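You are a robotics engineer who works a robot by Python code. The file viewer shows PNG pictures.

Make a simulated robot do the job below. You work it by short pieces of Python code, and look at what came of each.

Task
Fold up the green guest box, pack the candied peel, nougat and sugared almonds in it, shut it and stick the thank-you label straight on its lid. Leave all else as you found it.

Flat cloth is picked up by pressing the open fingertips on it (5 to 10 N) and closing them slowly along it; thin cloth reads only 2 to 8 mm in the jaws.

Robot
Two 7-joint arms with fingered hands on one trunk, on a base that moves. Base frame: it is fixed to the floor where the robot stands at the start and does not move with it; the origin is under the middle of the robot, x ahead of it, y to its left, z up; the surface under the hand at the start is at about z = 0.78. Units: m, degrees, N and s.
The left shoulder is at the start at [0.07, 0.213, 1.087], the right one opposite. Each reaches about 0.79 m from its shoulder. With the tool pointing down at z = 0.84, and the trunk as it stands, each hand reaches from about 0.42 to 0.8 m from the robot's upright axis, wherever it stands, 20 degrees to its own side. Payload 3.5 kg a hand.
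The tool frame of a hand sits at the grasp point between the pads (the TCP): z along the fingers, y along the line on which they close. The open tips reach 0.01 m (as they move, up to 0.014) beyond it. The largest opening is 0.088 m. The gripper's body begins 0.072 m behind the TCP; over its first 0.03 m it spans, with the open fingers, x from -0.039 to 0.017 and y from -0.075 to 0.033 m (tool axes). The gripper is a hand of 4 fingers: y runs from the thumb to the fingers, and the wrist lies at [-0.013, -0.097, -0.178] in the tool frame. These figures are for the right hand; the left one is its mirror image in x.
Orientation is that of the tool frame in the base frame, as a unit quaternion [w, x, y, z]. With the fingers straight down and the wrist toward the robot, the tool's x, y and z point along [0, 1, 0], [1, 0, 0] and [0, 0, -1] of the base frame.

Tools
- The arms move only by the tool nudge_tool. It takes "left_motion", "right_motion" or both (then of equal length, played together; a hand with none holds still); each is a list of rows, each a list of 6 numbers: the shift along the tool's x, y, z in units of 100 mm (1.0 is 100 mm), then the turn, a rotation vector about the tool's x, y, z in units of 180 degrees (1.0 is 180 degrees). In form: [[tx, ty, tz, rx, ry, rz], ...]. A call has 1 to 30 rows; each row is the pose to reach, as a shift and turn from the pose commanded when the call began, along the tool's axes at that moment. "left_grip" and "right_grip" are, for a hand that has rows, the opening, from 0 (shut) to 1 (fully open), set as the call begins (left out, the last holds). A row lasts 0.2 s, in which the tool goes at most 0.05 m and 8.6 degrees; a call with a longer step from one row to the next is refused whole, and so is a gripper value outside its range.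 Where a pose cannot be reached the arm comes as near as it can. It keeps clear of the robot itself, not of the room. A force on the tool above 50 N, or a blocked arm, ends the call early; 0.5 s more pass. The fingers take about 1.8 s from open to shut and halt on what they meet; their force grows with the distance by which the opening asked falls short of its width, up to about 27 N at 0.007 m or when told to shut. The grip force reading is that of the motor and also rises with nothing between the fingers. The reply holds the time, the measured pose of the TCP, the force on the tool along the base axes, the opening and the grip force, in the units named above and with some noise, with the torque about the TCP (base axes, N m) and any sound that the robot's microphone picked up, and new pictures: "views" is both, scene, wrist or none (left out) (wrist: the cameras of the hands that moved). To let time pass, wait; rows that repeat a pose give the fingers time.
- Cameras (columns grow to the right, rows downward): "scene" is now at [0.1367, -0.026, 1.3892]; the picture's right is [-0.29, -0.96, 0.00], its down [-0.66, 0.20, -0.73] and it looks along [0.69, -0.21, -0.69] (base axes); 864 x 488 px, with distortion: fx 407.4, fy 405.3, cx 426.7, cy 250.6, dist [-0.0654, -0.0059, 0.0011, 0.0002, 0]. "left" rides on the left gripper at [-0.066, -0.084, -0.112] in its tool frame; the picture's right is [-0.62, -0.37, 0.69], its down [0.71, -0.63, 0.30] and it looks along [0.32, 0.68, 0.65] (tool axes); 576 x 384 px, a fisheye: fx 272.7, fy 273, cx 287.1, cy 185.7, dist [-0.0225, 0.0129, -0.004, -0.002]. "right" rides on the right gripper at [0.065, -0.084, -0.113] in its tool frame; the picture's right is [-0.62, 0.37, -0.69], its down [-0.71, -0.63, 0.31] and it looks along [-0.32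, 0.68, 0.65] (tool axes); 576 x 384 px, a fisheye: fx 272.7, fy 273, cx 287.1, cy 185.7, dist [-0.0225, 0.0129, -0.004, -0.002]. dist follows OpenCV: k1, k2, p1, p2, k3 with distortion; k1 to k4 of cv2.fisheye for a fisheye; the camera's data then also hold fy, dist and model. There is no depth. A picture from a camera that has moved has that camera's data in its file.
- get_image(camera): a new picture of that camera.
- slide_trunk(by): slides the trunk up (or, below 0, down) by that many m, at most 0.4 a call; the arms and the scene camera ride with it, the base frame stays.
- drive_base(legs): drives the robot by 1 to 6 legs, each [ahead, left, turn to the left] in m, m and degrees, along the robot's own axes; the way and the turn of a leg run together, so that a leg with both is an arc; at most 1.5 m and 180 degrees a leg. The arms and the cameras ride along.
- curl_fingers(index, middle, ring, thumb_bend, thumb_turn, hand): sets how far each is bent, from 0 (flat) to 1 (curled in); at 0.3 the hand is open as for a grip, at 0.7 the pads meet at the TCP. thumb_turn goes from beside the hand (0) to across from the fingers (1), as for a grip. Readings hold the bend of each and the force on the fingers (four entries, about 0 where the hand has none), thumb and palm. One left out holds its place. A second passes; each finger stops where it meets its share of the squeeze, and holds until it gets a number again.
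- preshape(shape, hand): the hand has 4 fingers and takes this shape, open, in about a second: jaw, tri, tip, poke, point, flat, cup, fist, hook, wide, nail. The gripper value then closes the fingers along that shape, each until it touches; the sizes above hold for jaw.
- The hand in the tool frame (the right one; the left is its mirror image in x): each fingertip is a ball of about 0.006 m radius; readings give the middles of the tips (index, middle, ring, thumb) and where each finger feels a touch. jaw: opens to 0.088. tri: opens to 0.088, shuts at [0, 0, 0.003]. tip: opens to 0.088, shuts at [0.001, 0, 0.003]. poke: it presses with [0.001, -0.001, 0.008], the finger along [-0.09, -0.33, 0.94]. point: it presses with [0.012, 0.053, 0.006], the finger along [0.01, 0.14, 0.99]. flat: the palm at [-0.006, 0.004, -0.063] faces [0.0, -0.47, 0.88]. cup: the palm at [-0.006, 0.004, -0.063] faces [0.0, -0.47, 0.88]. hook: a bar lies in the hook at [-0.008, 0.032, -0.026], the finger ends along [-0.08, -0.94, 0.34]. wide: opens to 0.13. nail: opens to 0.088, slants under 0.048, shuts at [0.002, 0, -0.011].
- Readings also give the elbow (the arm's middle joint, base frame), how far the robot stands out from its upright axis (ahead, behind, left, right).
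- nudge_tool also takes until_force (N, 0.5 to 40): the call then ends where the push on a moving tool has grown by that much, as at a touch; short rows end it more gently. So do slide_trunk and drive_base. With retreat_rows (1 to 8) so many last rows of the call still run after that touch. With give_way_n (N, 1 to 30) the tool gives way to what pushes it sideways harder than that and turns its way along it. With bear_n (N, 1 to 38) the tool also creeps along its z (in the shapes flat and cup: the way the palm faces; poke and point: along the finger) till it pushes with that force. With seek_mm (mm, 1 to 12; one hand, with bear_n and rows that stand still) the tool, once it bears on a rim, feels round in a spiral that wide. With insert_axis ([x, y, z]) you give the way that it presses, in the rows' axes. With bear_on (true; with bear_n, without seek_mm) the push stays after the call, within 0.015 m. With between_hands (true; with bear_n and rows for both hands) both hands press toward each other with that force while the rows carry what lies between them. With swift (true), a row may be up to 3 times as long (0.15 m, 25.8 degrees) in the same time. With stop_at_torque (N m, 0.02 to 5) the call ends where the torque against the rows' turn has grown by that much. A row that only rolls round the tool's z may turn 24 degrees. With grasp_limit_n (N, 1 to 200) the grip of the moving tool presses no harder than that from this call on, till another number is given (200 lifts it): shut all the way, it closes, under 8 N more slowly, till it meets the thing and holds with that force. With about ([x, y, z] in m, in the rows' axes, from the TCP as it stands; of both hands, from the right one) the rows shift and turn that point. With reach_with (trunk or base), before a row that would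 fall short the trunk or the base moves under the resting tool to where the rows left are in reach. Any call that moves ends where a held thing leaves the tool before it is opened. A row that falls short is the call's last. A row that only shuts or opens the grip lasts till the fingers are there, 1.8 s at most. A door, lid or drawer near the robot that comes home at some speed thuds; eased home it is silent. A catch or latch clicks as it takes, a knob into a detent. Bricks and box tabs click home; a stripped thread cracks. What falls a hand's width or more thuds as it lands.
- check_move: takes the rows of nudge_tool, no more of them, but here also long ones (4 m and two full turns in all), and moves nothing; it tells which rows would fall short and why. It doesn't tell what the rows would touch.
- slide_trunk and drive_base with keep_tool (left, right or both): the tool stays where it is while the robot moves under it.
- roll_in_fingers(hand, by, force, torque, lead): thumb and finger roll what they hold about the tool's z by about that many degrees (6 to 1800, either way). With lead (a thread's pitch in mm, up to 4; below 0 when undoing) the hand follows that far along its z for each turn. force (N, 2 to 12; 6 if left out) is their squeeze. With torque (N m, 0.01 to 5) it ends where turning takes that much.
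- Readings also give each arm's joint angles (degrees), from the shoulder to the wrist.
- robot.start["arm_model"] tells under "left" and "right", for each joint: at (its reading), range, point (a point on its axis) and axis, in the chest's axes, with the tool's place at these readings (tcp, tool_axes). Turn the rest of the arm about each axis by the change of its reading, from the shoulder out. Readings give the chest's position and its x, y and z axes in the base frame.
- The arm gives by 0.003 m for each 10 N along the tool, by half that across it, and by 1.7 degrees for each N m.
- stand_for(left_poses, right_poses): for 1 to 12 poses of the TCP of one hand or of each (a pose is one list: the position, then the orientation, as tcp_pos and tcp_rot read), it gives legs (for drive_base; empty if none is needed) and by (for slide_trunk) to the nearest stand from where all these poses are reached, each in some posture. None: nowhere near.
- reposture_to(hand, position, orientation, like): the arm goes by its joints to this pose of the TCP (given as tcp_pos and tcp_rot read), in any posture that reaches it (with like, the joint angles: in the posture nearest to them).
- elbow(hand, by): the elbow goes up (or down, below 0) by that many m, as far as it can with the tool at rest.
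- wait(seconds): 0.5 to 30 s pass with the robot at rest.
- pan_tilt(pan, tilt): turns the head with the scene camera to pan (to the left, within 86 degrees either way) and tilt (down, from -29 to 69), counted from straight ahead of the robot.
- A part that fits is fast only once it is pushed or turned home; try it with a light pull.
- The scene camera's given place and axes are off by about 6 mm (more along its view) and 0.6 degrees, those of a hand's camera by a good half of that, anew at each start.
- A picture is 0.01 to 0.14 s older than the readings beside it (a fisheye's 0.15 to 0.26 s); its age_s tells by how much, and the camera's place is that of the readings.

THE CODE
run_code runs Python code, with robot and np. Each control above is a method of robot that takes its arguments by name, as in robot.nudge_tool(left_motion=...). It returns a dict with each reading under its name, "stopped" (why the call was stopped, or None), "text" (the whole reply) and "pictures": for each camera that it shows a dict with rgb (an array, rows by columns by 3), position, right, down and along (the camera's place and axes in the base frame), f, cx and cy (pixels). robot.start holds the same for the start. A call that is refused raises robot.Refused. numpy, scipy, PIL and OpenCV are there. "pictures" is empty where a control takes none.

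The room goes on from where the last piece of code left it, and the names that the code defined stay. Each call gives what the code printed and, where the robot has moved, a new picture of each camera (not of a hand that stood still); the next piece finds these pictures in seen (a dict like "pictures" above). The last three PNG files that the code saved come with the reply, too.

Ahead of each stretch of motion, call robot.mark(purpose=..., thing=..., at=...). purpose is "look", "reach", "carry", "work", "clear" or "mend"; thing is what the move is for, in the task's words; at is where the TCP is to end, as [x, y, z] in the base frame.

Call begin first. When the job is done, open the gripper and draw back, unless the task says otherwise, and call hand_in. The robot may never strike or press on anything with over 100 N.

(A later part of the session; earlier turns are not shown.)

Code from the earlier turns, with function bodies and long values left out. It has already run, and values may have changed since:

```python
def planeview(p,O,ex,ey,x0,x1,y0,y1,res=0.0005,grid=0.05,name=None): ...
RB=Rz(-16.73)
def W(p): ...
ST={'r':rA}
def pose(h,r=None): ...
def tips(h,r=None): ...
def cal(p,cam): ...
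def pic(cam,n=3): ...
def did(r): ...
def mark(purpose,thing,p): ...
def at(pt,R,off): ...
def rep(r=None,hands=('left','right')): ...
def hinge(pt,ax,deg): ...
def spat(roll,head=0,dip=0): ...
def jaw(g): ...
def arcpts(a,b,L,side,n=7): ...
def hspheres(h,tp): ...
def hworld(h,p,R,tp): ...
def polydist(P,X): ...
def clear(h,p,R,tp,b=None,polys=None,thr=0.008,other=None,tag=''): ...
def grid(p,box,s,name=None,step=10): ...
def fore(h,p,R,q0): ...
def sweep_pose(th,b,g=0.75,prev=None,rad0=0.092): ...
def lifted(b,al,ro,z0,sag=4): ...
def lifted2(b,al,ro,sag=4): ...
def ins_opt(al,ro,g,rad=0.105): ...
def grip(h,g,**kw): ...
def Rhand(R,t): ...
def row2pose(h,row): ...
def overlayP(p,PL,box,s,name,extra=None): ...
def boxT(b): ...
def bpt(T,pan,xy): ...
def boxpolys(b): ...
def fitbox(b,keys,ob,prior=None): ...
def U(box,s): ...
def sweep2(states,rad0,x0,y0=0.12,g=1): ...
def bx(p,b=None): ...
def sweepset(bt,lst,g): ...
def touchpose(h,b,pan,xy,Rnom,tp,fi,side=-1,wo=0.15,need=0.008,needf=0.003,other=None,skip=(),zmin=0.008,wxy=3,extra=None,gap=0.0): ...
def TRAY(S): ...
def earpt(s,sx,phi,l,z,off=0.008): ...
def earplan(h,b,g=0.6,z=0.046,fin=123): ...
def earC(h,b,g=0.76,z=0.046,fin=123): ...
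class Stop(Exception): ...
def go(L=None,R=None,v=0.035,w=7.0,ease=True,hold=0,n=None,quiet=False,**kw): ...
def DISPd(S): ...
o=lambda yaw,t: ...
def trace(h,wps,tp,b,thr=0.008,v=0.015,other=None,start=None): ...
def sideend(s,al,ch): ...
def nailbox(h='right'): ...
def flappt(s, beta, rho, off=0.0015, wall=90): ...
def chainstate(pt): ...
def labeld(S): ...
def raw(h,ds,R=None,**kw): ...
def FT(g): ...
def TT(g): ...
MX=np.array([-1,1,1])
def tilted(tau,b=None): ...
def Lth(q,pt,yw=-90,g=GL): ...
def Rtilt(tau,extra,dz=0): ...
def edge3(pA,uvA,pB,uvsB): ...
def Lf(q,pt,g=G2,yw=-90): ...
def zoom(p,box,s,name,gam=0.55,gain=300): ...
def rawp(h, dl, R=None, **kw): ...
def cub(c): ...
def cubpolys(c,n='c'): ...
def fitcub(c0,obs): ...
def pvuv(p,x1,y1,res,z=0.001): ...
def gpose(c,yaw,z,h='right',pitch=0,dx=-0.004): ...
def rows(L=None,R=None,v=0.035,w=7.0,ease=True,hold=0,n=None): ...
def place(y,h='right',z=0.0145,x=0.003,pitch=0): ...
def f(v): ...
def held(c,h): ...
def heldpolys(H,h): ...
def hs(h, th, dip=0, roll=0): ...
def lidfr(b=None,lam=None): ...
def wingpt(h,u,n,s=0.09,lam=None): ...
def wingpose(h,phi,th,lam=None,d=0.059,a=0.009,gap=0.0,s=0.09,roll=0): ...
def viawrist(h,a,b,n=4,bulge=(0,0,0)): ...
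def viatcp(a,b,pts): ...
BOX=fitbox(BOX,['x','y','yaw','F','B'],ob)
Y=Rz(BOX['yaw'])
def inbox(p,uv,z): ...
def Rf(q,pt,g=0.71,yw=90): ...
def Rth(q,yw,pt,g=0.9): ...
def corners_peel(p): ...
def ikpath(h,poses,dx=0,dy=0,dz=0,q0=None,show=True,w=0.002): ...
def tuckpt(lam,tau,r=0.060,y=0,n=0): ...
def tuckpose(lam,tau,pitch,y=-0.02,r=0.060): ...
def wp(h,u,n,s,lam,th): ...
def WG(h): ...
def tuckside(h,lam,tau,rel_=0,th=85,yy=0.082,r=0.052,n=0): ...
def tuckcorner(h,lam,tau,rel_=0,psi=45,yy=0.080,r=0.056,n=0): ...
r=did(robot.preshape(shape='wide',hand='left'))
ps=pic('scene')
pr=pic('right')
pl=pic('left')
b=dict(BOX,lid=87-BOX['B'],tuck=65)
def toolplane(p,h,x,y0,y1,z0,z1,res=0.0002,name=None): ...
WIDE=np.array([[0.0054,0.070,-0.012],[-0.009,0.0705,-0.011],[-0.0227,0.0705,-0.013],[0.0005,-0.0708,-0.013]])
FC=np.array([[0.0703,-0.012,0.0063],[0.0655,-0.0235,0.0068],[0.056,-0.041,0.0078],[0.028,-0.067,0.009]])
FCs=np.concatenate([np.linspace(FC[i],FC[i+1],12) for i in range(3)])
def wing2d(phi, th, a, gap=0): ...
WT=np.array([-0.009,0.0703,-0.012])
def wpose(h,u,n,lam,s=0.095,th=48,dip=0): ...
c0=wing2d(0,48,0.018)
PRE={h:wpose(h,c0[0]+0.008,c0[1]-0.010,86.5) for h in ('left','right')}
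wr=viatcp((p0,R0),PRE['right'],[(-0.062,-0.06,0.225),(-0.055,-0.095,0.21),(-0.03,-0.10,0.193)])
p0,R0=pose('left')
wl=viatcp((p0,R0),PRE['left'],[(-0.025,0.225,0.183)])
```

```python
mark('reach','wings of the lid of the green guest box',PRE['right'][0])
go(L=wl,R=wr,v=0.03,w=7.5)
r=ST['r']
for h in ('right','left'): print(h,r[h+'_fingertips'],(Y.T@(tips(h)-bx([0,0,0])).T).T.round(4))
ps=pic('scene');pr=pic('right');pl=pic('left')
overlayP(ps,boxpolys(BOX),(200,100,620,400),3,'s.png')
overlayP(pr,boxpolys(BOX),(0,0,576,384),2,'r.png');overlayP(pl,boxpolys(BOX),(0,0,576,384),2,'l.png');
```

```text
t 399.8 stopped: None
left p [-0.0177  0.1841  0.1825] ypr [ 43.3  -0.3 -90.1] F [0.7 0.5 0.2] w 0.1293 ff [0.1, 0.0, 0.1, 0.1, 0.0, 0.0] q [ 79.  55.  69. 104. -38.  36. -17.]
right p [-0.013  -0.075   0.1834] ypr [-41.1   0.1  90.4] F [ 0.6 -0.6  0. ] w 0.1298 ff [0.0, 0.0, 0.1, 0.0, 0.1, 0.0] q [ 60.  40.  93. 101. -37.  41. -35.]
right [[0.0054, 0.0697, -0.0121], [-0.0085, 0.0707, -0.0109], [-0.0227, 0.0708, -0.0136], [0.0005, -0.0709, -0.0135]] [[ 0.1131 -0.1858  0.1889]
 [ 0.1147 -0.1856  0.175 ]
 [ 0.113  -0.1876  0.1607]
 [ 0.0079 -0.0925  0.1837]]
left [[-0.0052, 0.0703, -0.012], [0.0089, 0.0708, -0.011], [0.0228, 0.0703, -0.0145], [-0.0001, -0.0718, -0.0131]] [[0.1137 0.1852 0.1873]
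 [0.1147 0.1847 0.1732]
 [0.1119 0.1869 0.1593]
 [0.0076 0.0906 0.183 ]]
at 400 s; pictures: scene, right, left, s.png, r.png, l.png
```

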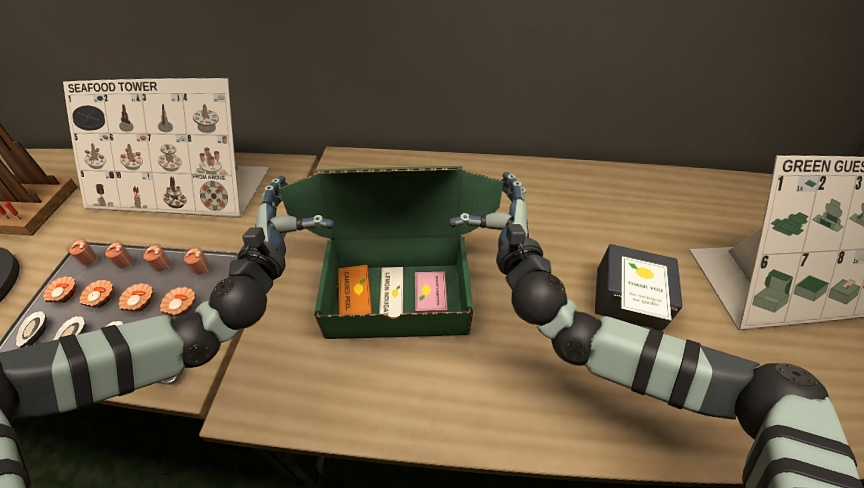

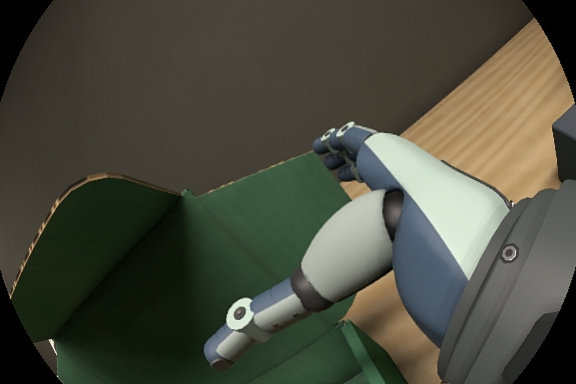

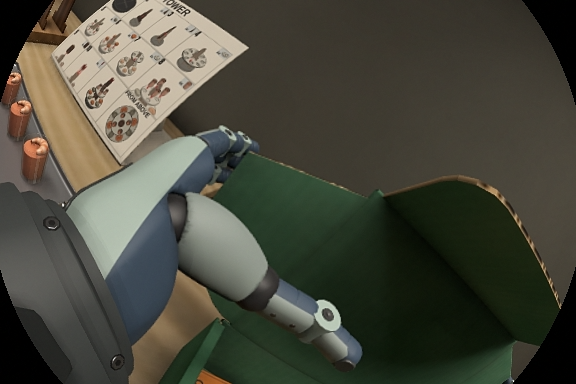

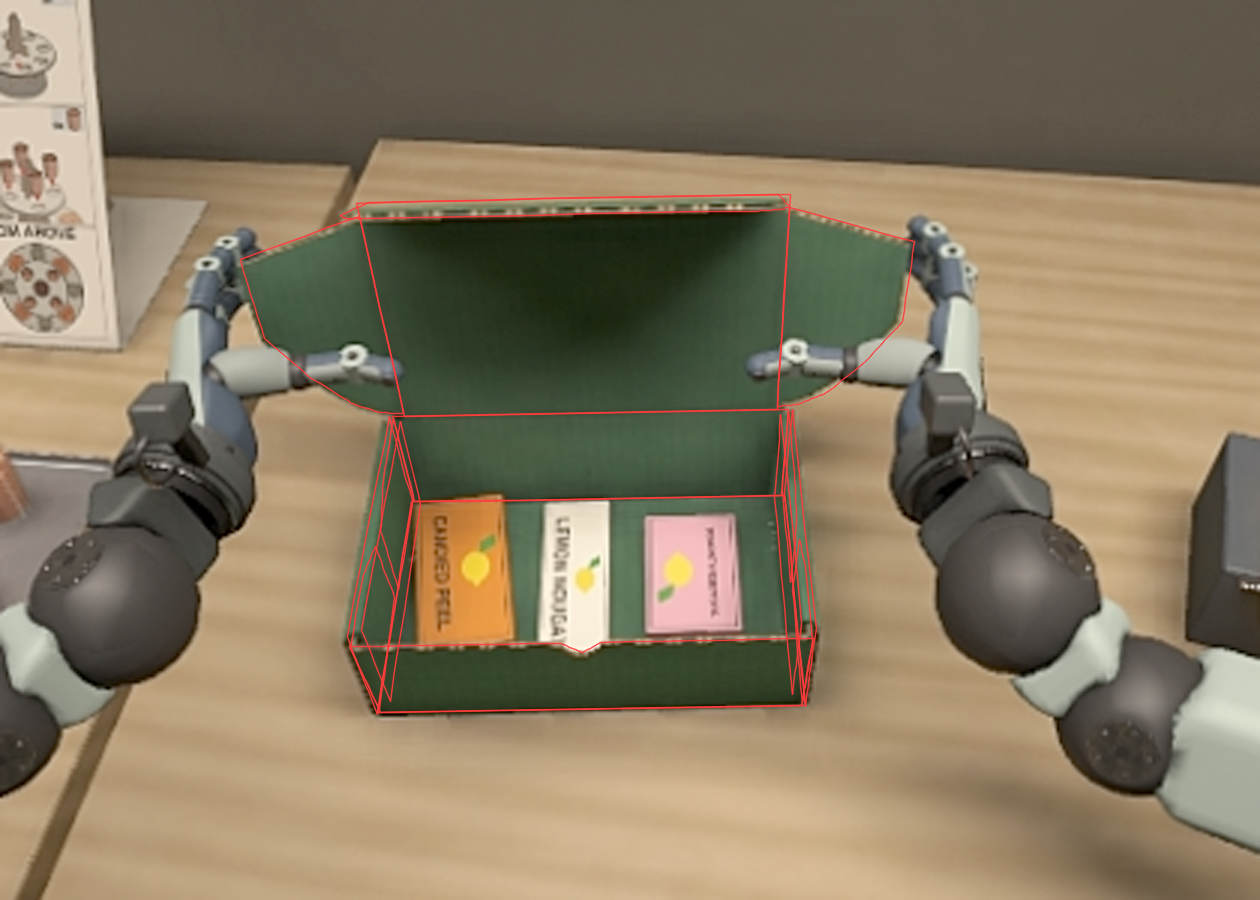

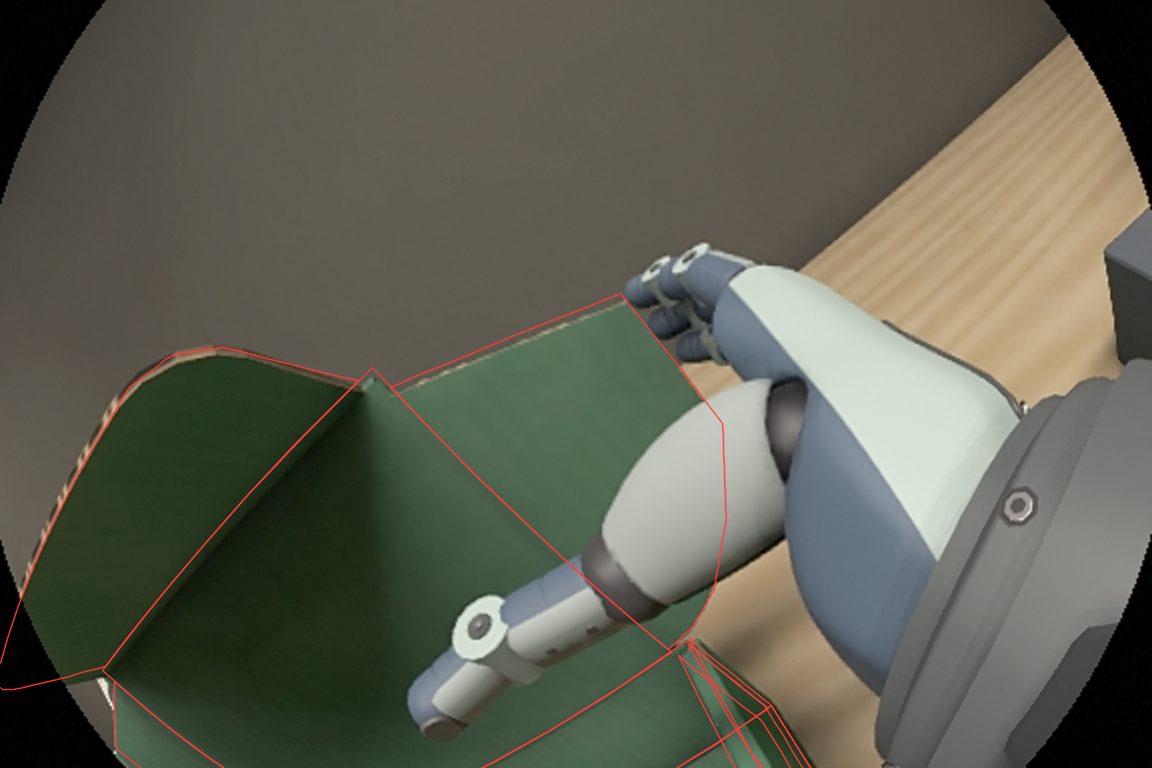

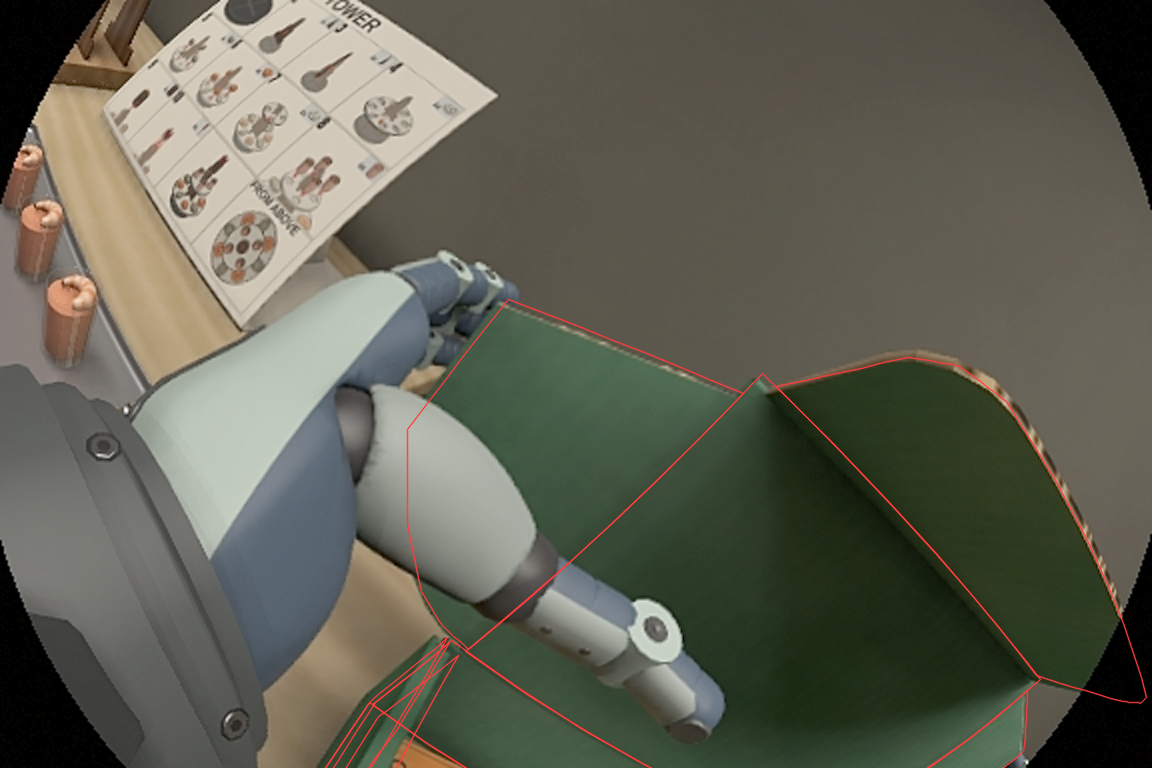

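```python
def K(phi,a,lam,pre=0.0,s=0.095,th=48):
    c=wing2d(phi,th,a);return {h:wpose(h,c[0]-pre,c[1],lam,s,th) for h in ('left','right')}
K0={h:wpose(h,c0[0]+0.001,c0[1]-0.009,86.5) for h in ('left','right')}
KS=[K0,K(0,.018,86.5),K(5,.018,95,.0015),K(18,.018,96,.002),K(32,.018,94,.002),K(45,.02,91,.002)]
mark('work','wings of the lid of the green guest box',KS[-1]['right'][0])
go(L=[k['left'] for k in KS],R=[k['right'] for k in KS],v=0.006)
b=dict(BOX,lid=91-BOX['B'],wL=45,wR=45)
ps=pic('scene');pr=pic('right');pl=pic('left')
overlayP(ps,boxpolys(b),(200,100,620,400),3,'s.png')
overlayP(pr,boxpolys(b),(0,0,576,384),2,'r.png');overlayP(pl,boxpolys(b),(0,0,576,384),2,'l.png');
```

```text
t 403.3 stopped: None
left p [-0.0813  0.1576  0.1855] ypr [ 43.4   0.4 -89.9] F [-1.   3.3  1.4] w 0.129 ff [3.6, 0.0, 0.0, 0.0, 0.0, 0.1] q [ 75.  56.  67. 119. -54.  43. -34.]
right p [-0.0778 -0.05    0.185 ] ypr [-41.4  -0.2  90. ] F [-1.2 -3.8  1.2] w 0.1298 ff [3.4, 0.0, 0.0, 0.0, 0.0, 0.0] q [ 56.  38.  89. 114. -56.  48. -55.]
  > left_touch: [[-0.0067, 0.0609, -0.0227], -, -, -]
  > right_touch: [[0.006, 0.0635, -0.0211], -, -, -]
at 403 s; pictures: scene, right, left, s.png, r.png, l.png
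```

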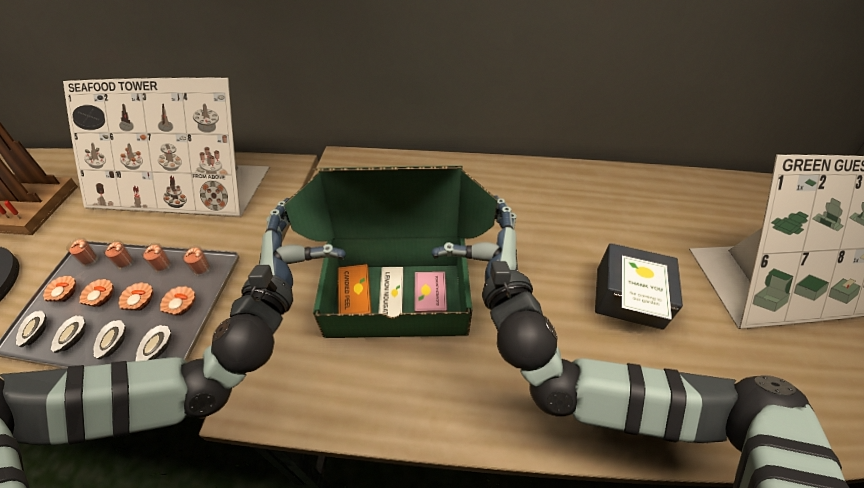

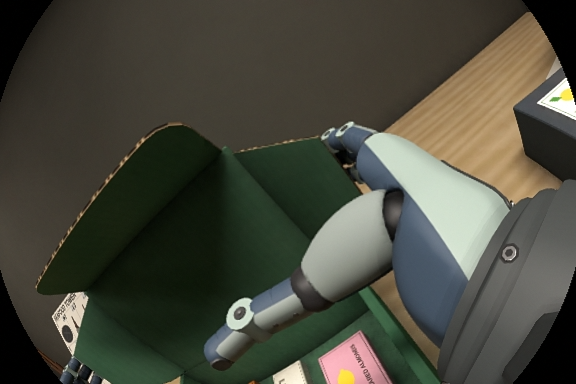

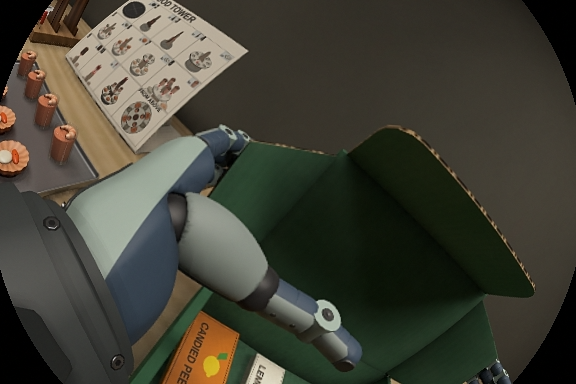

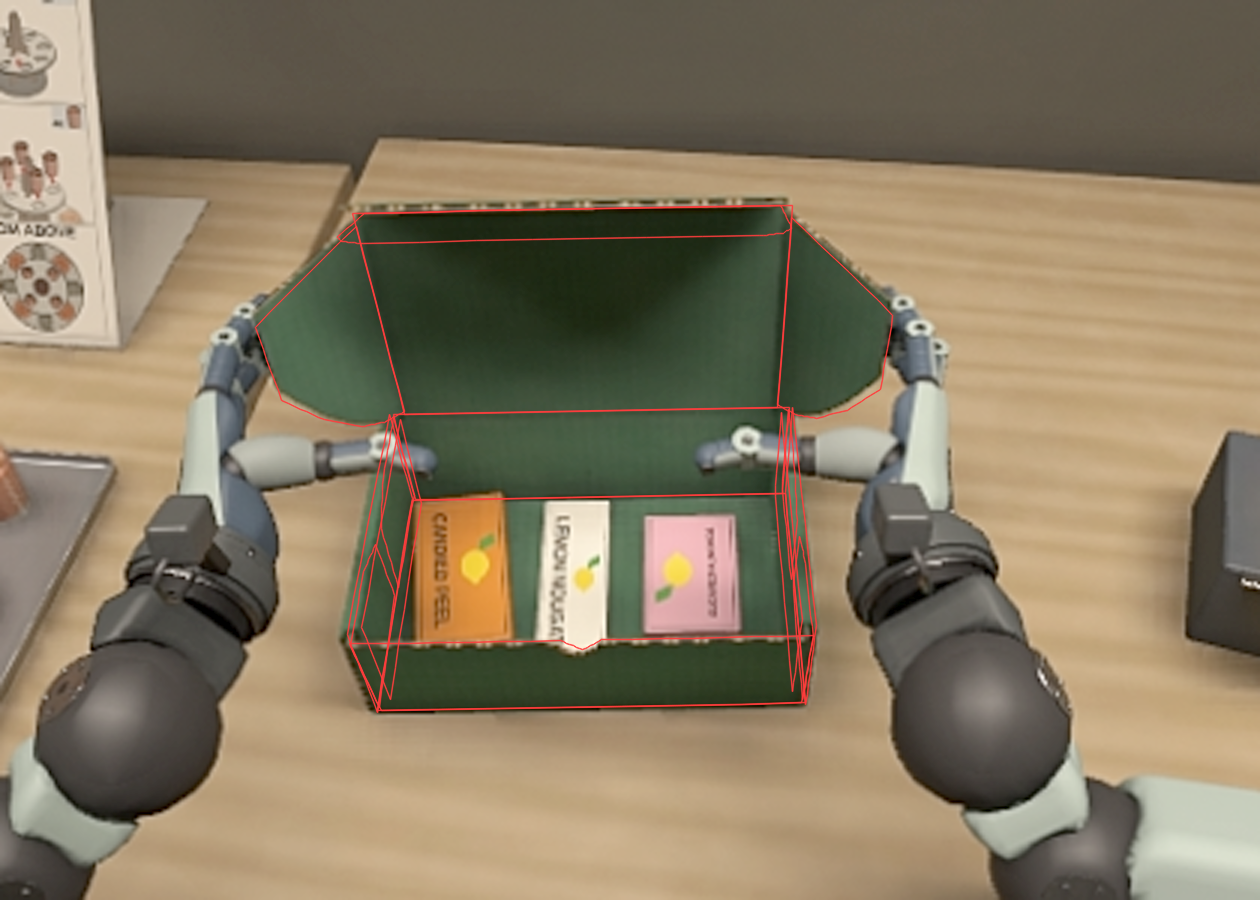

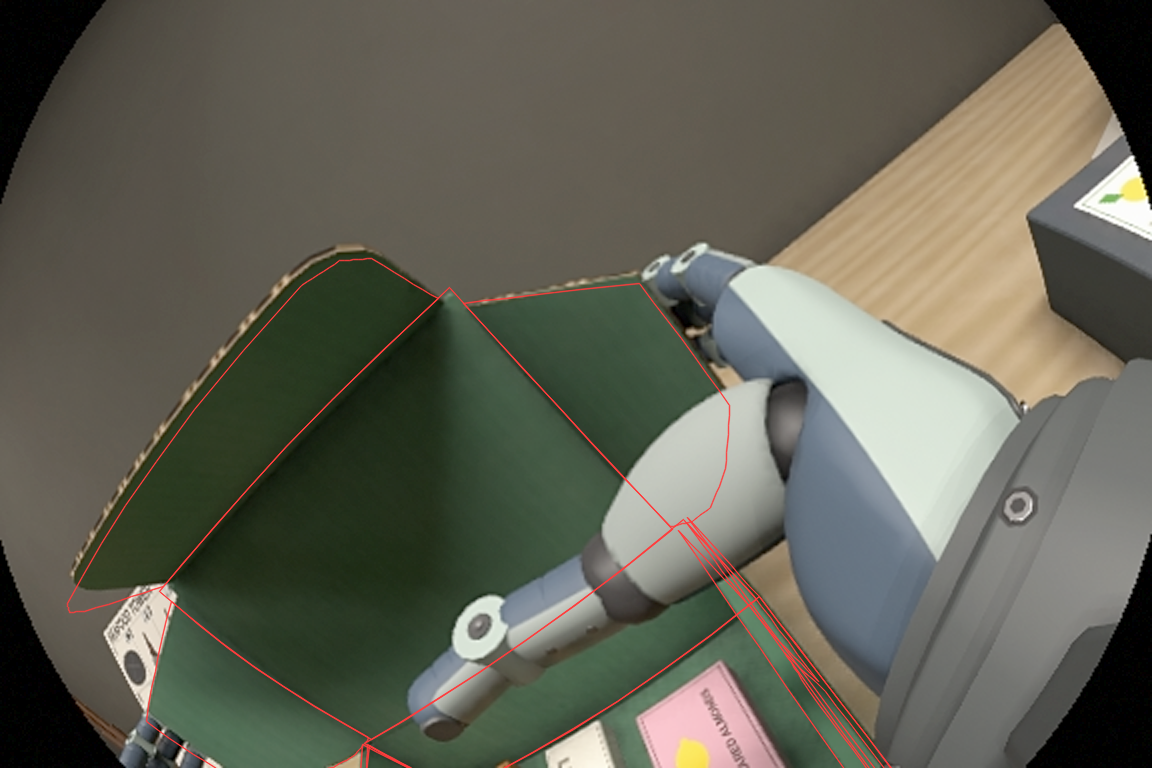

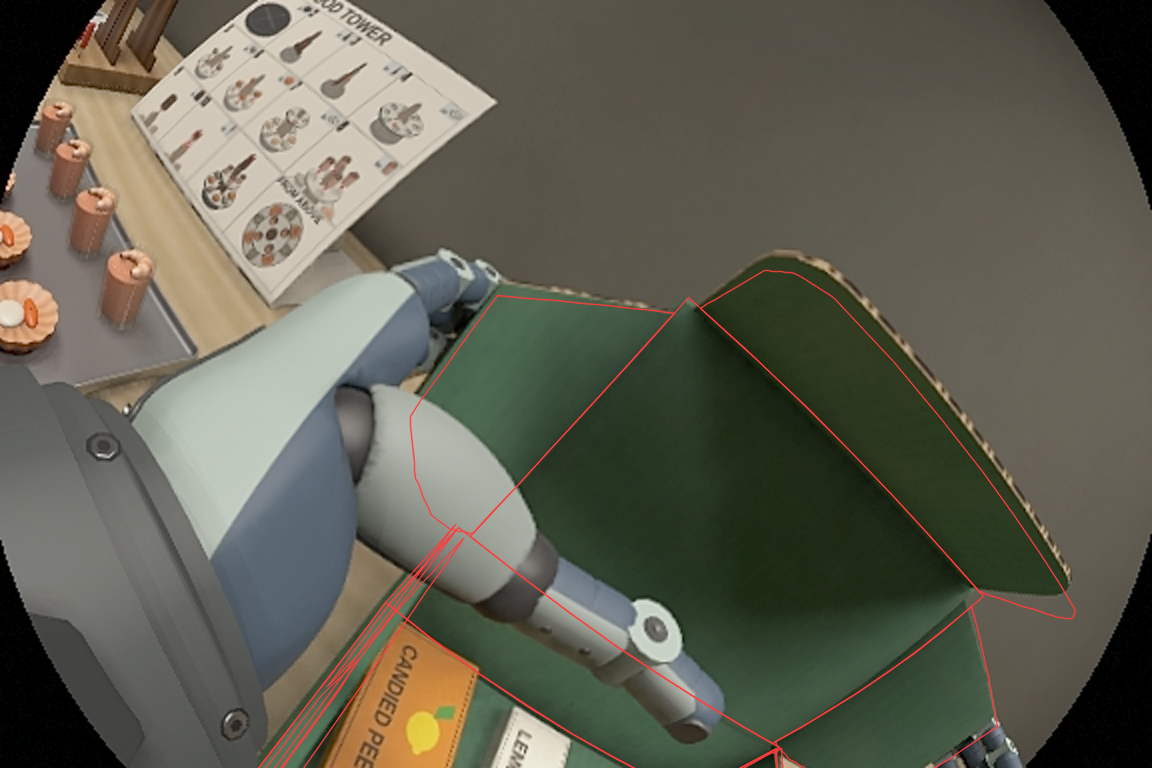

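```python
KS=[K(51,.025,89,.001,0.097,52),K(59,.036,88,.001,0.10,56),K(75,.037,88,.001,0.10,56)]
for phi,a,th in ((51,.025,52),(59,.036,56),(75,.037,56),(93,.033,56)):
    c=wing2d(phi,th,a);p=np.radians(phi);print(phi,c.round(4),round(c@[np.cos(p),np.sin(p)],4))
go(L=[k['left'] for k in KS],R=[k['right'] for k in KS],v=0.005,hold=2)
b=dict(BOX,lid=88-BOX['B'],wL=75,wR=75,tuck=57)
ps=pic('scene');pr=pic('right');pl=pic('left')
overlayP(ps,boxpolys(b),(200,100,620,400),3,'s.png')
overlayP(pr,boxpolys(b),(0,0,576,384),2,'r.png');overlayP(pl,boxpolys(b),(0,0,576,384),2,'l.png');
```

```text
51 [0.0391 0.0267] 0.0453
59 [0.0266 0.0214] 0.032
75 [0.0141 0.0246] 0.0274
93 [0.006  0.0237] 0.0233
t 405.9 stopped: None
left p [-0.0787  0.1287  0.1894] ypr [ 34.7  -0.4 -90.1] F [-0.1  3.4 -0.3] w 0.1298 ff [1.7, 0.9, 0.0, 0.0, 0.1, 0.0] q [ 79.  56.  66. 118. -43.  37. -25.]
right p [-0.0802 -0.0204  0.1881] ypr [-32.8  -0.1  89.6] F [-0.2 -3.   0.1] w 0.1298 ff [1.7, 1.0, 0.0, 0.0, 0.1, 0.1] q [ 60.  40.  89. 114. -40.  44. -41.]
  > left_mean force: [0.96, 2.88, -0.87]
  > left_touch: [[-0.0052, 0.0672, -0.0096], [0.0089, 0.0681, -0.0081], -, -]
  > right_mean force: [-1.17, -2.62, -0.43]
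  > right_touch: [[0.0053, 0.0672, -0.0094], [-0.009, 0.0671, -0.0083], -, -]
at 406 s; pictures: scene, right, left, s.png, r.png, l.png
```

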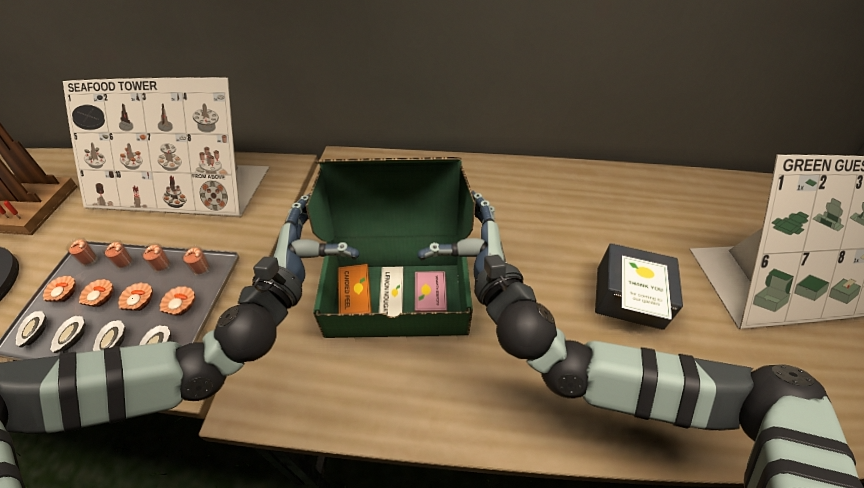

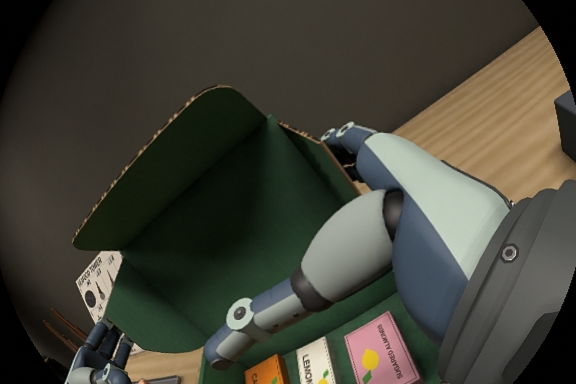

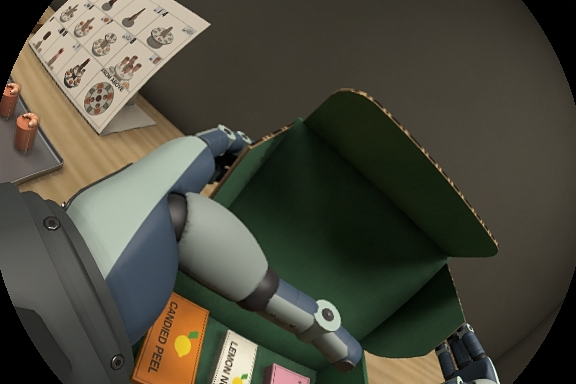

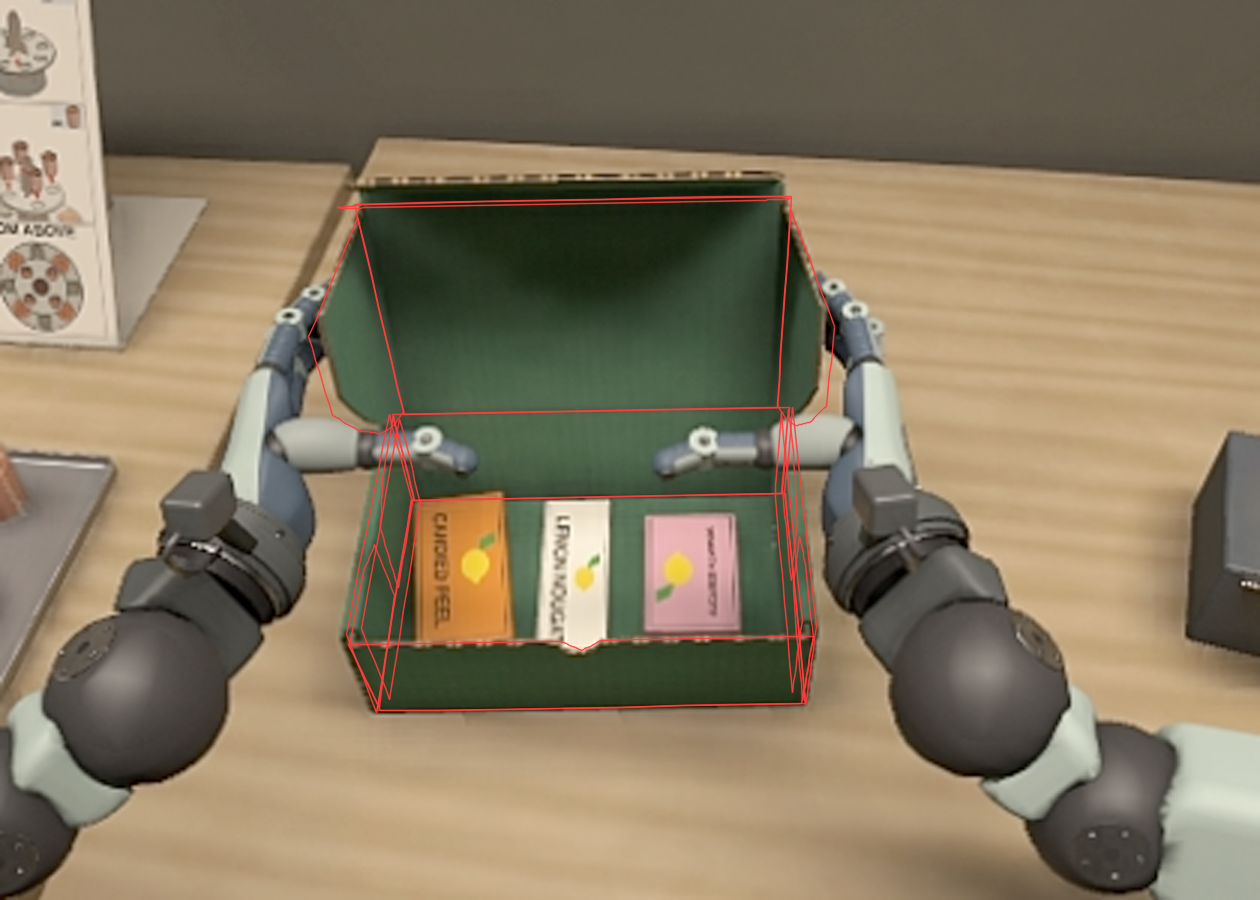

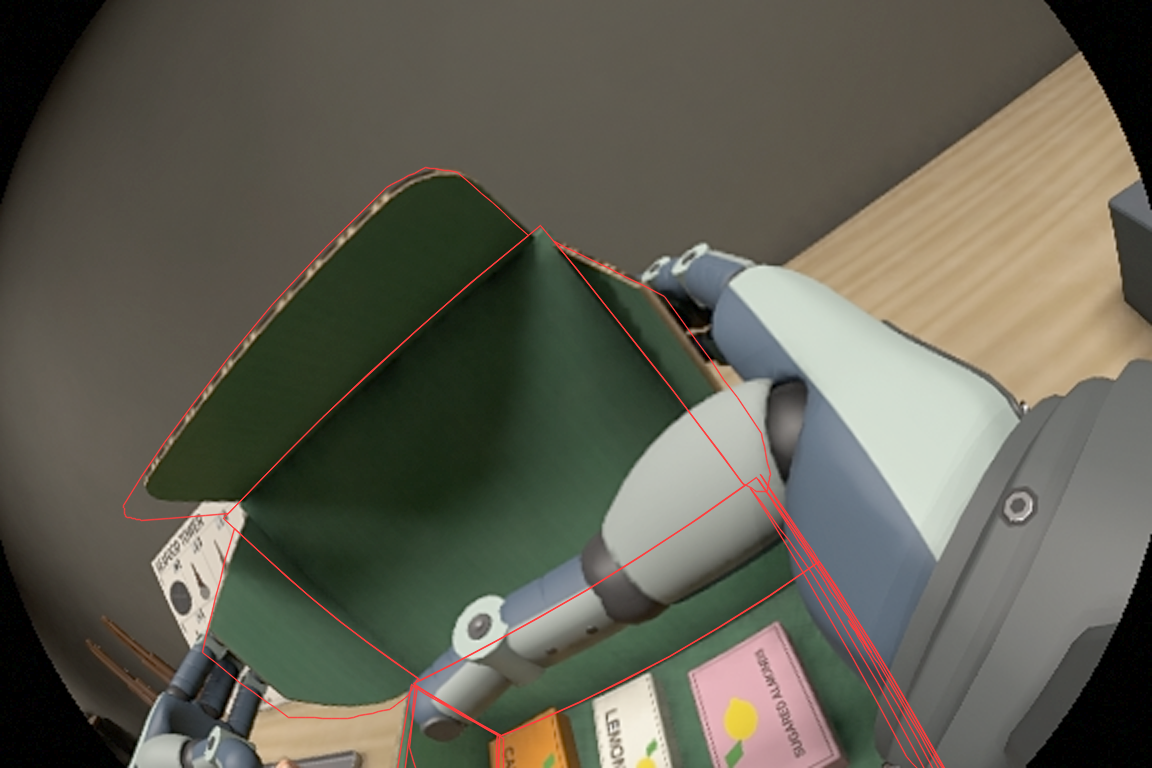

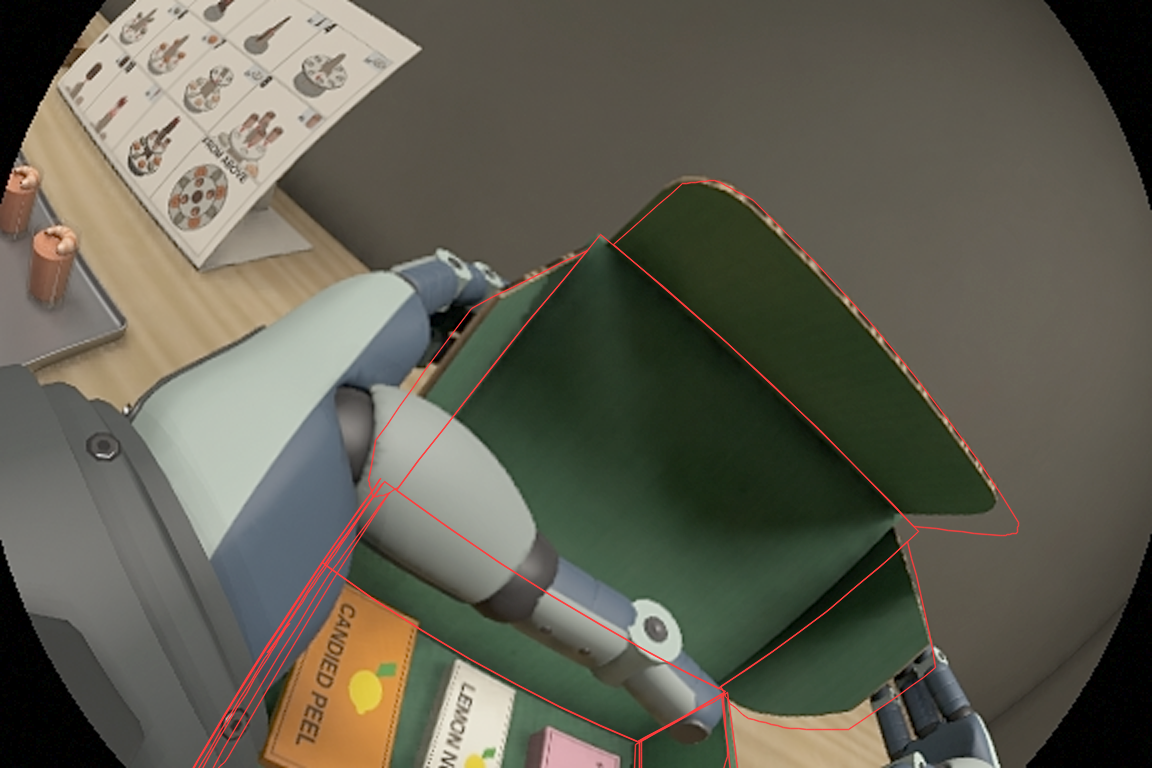

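```python
us=U((200,100),3);ur=U((0,0),2)
ob=[(ps,'wL',(0.274,0.179),us(319,313)),(ps,'wR',(0.274,-0.179),us(826,305)),(ps,'wL',(0.22,0.179),us(339,397)),(ps,'wR',(0.22,-0.179),us(819,386)),
(pr,'wL',(0.274,0.179),ur(207,636)),(pr,'wL',(0.22,0.179),ur(283,700)),(pr,'lid',(0.306,0.111),ur(241,505)),(pr,'wR',(0.274,-0.179),ur(648,285)),
(pl,'wR',(0.274,-0.179),ur(927,645)),(pl,'wR',(0.22,-0.179),ur(850,705)),(pl,'lid',(0.306,-0.111),ur(898,516)),(pl,'wL',(0.274,0.179),ur(497,295))]
b=fitbox(b,['lid','wL','wR','y'],ob)
def tipsbox(h): return (Y.T@(tips(h)-bx([0,0,0])).T).T
def tipslid(h,lam):
    H,es,en=lidfr(lam=lam);T=tipsbox(h)-H;return np.c_[T@es,T@en,np.abs(T[:,1])-0.111].round(4)
lam=b['B']+b['lid'];print(lam)
for h in ('left','right'): print(h,tipslid(h,lam)[:3])
```

```text
{'lid': -6.1868, 'wL': 79.659, 'wR': 76.298, 'y': 0.0556} res [1.1 0.1 1.3 1.6 3.1 1.6 4.1 6.  3.3 4.2 3.8 1.4]
83.02809672844815
left [[0.1096 0.0323 0.0138]
 [0.0959 0.03   0.0132]
 [0.0816 0.0287 0.0148]]
right [[0.1088 0.0359 0.0115]
 [0.0952 0.034  0.0117]
 [0.0809 0.0338 0.014 ]]
at 406 s; pictures: none, as the robot has not moved
```

```python
BOX['y']=0.0552
def Pq(u,n,s,lam,th=56,du=0): return {h:wpose(h,u+(du if h=='left' else -du),n,lam,s,th) for h in ('left','right')}
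print({h:tipslid(h,83)[1] for h in ('left','right')})
KS=[Pq(0.007,0.033,0.0955,86),Pq(0.0035,0.033,0.095,90),Pq(0.003,0.033,0.0945,99)]
mark('work','lid of the green guest box',Pq(0.003,0.033,0.094,135)['right'][0])
go(L=[k['left'] for k in KS],R=[k['right'] for k in KS],v=0.005,hold=1)
b=dict(BOX,lid=98-BOX['B'],wL=94,wR=94,tuck=57)
for h in ('left','right'): print(h,tipslid(h,98)[:3])
ps=pic('scene');pr=pic('right');pl=pic('left')
overlayP(ps,boxpolys(b),(270,130,520,350),5,'s.png')
overlayP(pr,boxpolys(b),(0,0,576,384),2,'r.png');overlayP(pl,boxpolys(b),(0,0,576,384),2,'l.png');
```

```text
{'left': array([0.0959, 0.0301, 0.0117]), 'right': array([0.0952, 0.0341, 0.0131])}
t 408.6 stopped: None
left p [-0.1065  0.1204  0.18  ] ypr [ 35.1   0.5 -90. ] F [-0.6  2.7  1.1] w 0.1298 ff [0.9, 1.6, 0.0, 0.1, 0.0, 0.0] q [ 73.  56.  66. 122. -52.  37. -36.]
right p [-0.1018 -0.008   0.1812] ypr [-32.8   0.2  90.4] F [ 0.1 -2.4  1.3] w 0.1298 ff [0.8, 1.4, 0.0, 0.0, 0.0, 0.0] q [ 56.  37.  88. 116. -50.  44. -51.]
  > left_touch: [[-0.0052, 0.0688, -0.0075], [0.0099, 0.068, -0.0068], -, -]
  > right_touch: [[0.0047, 0.0681, -0.008], [-0.0085, 0.0695, -0.008], -, -]
left [[0.1096 0.0317 0.0037]
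 [0.0951 0.0347 0.0027]
 [0.082  0.0356 0.0062]]
right [[0.1107 0.0287 0.0003]
 [0.0971 0.0302 0.0004]
 [0.0832 0.0335 0.0026]]
at 409 s; pictures: scene, right, left, s.png, r.png, l.png
```

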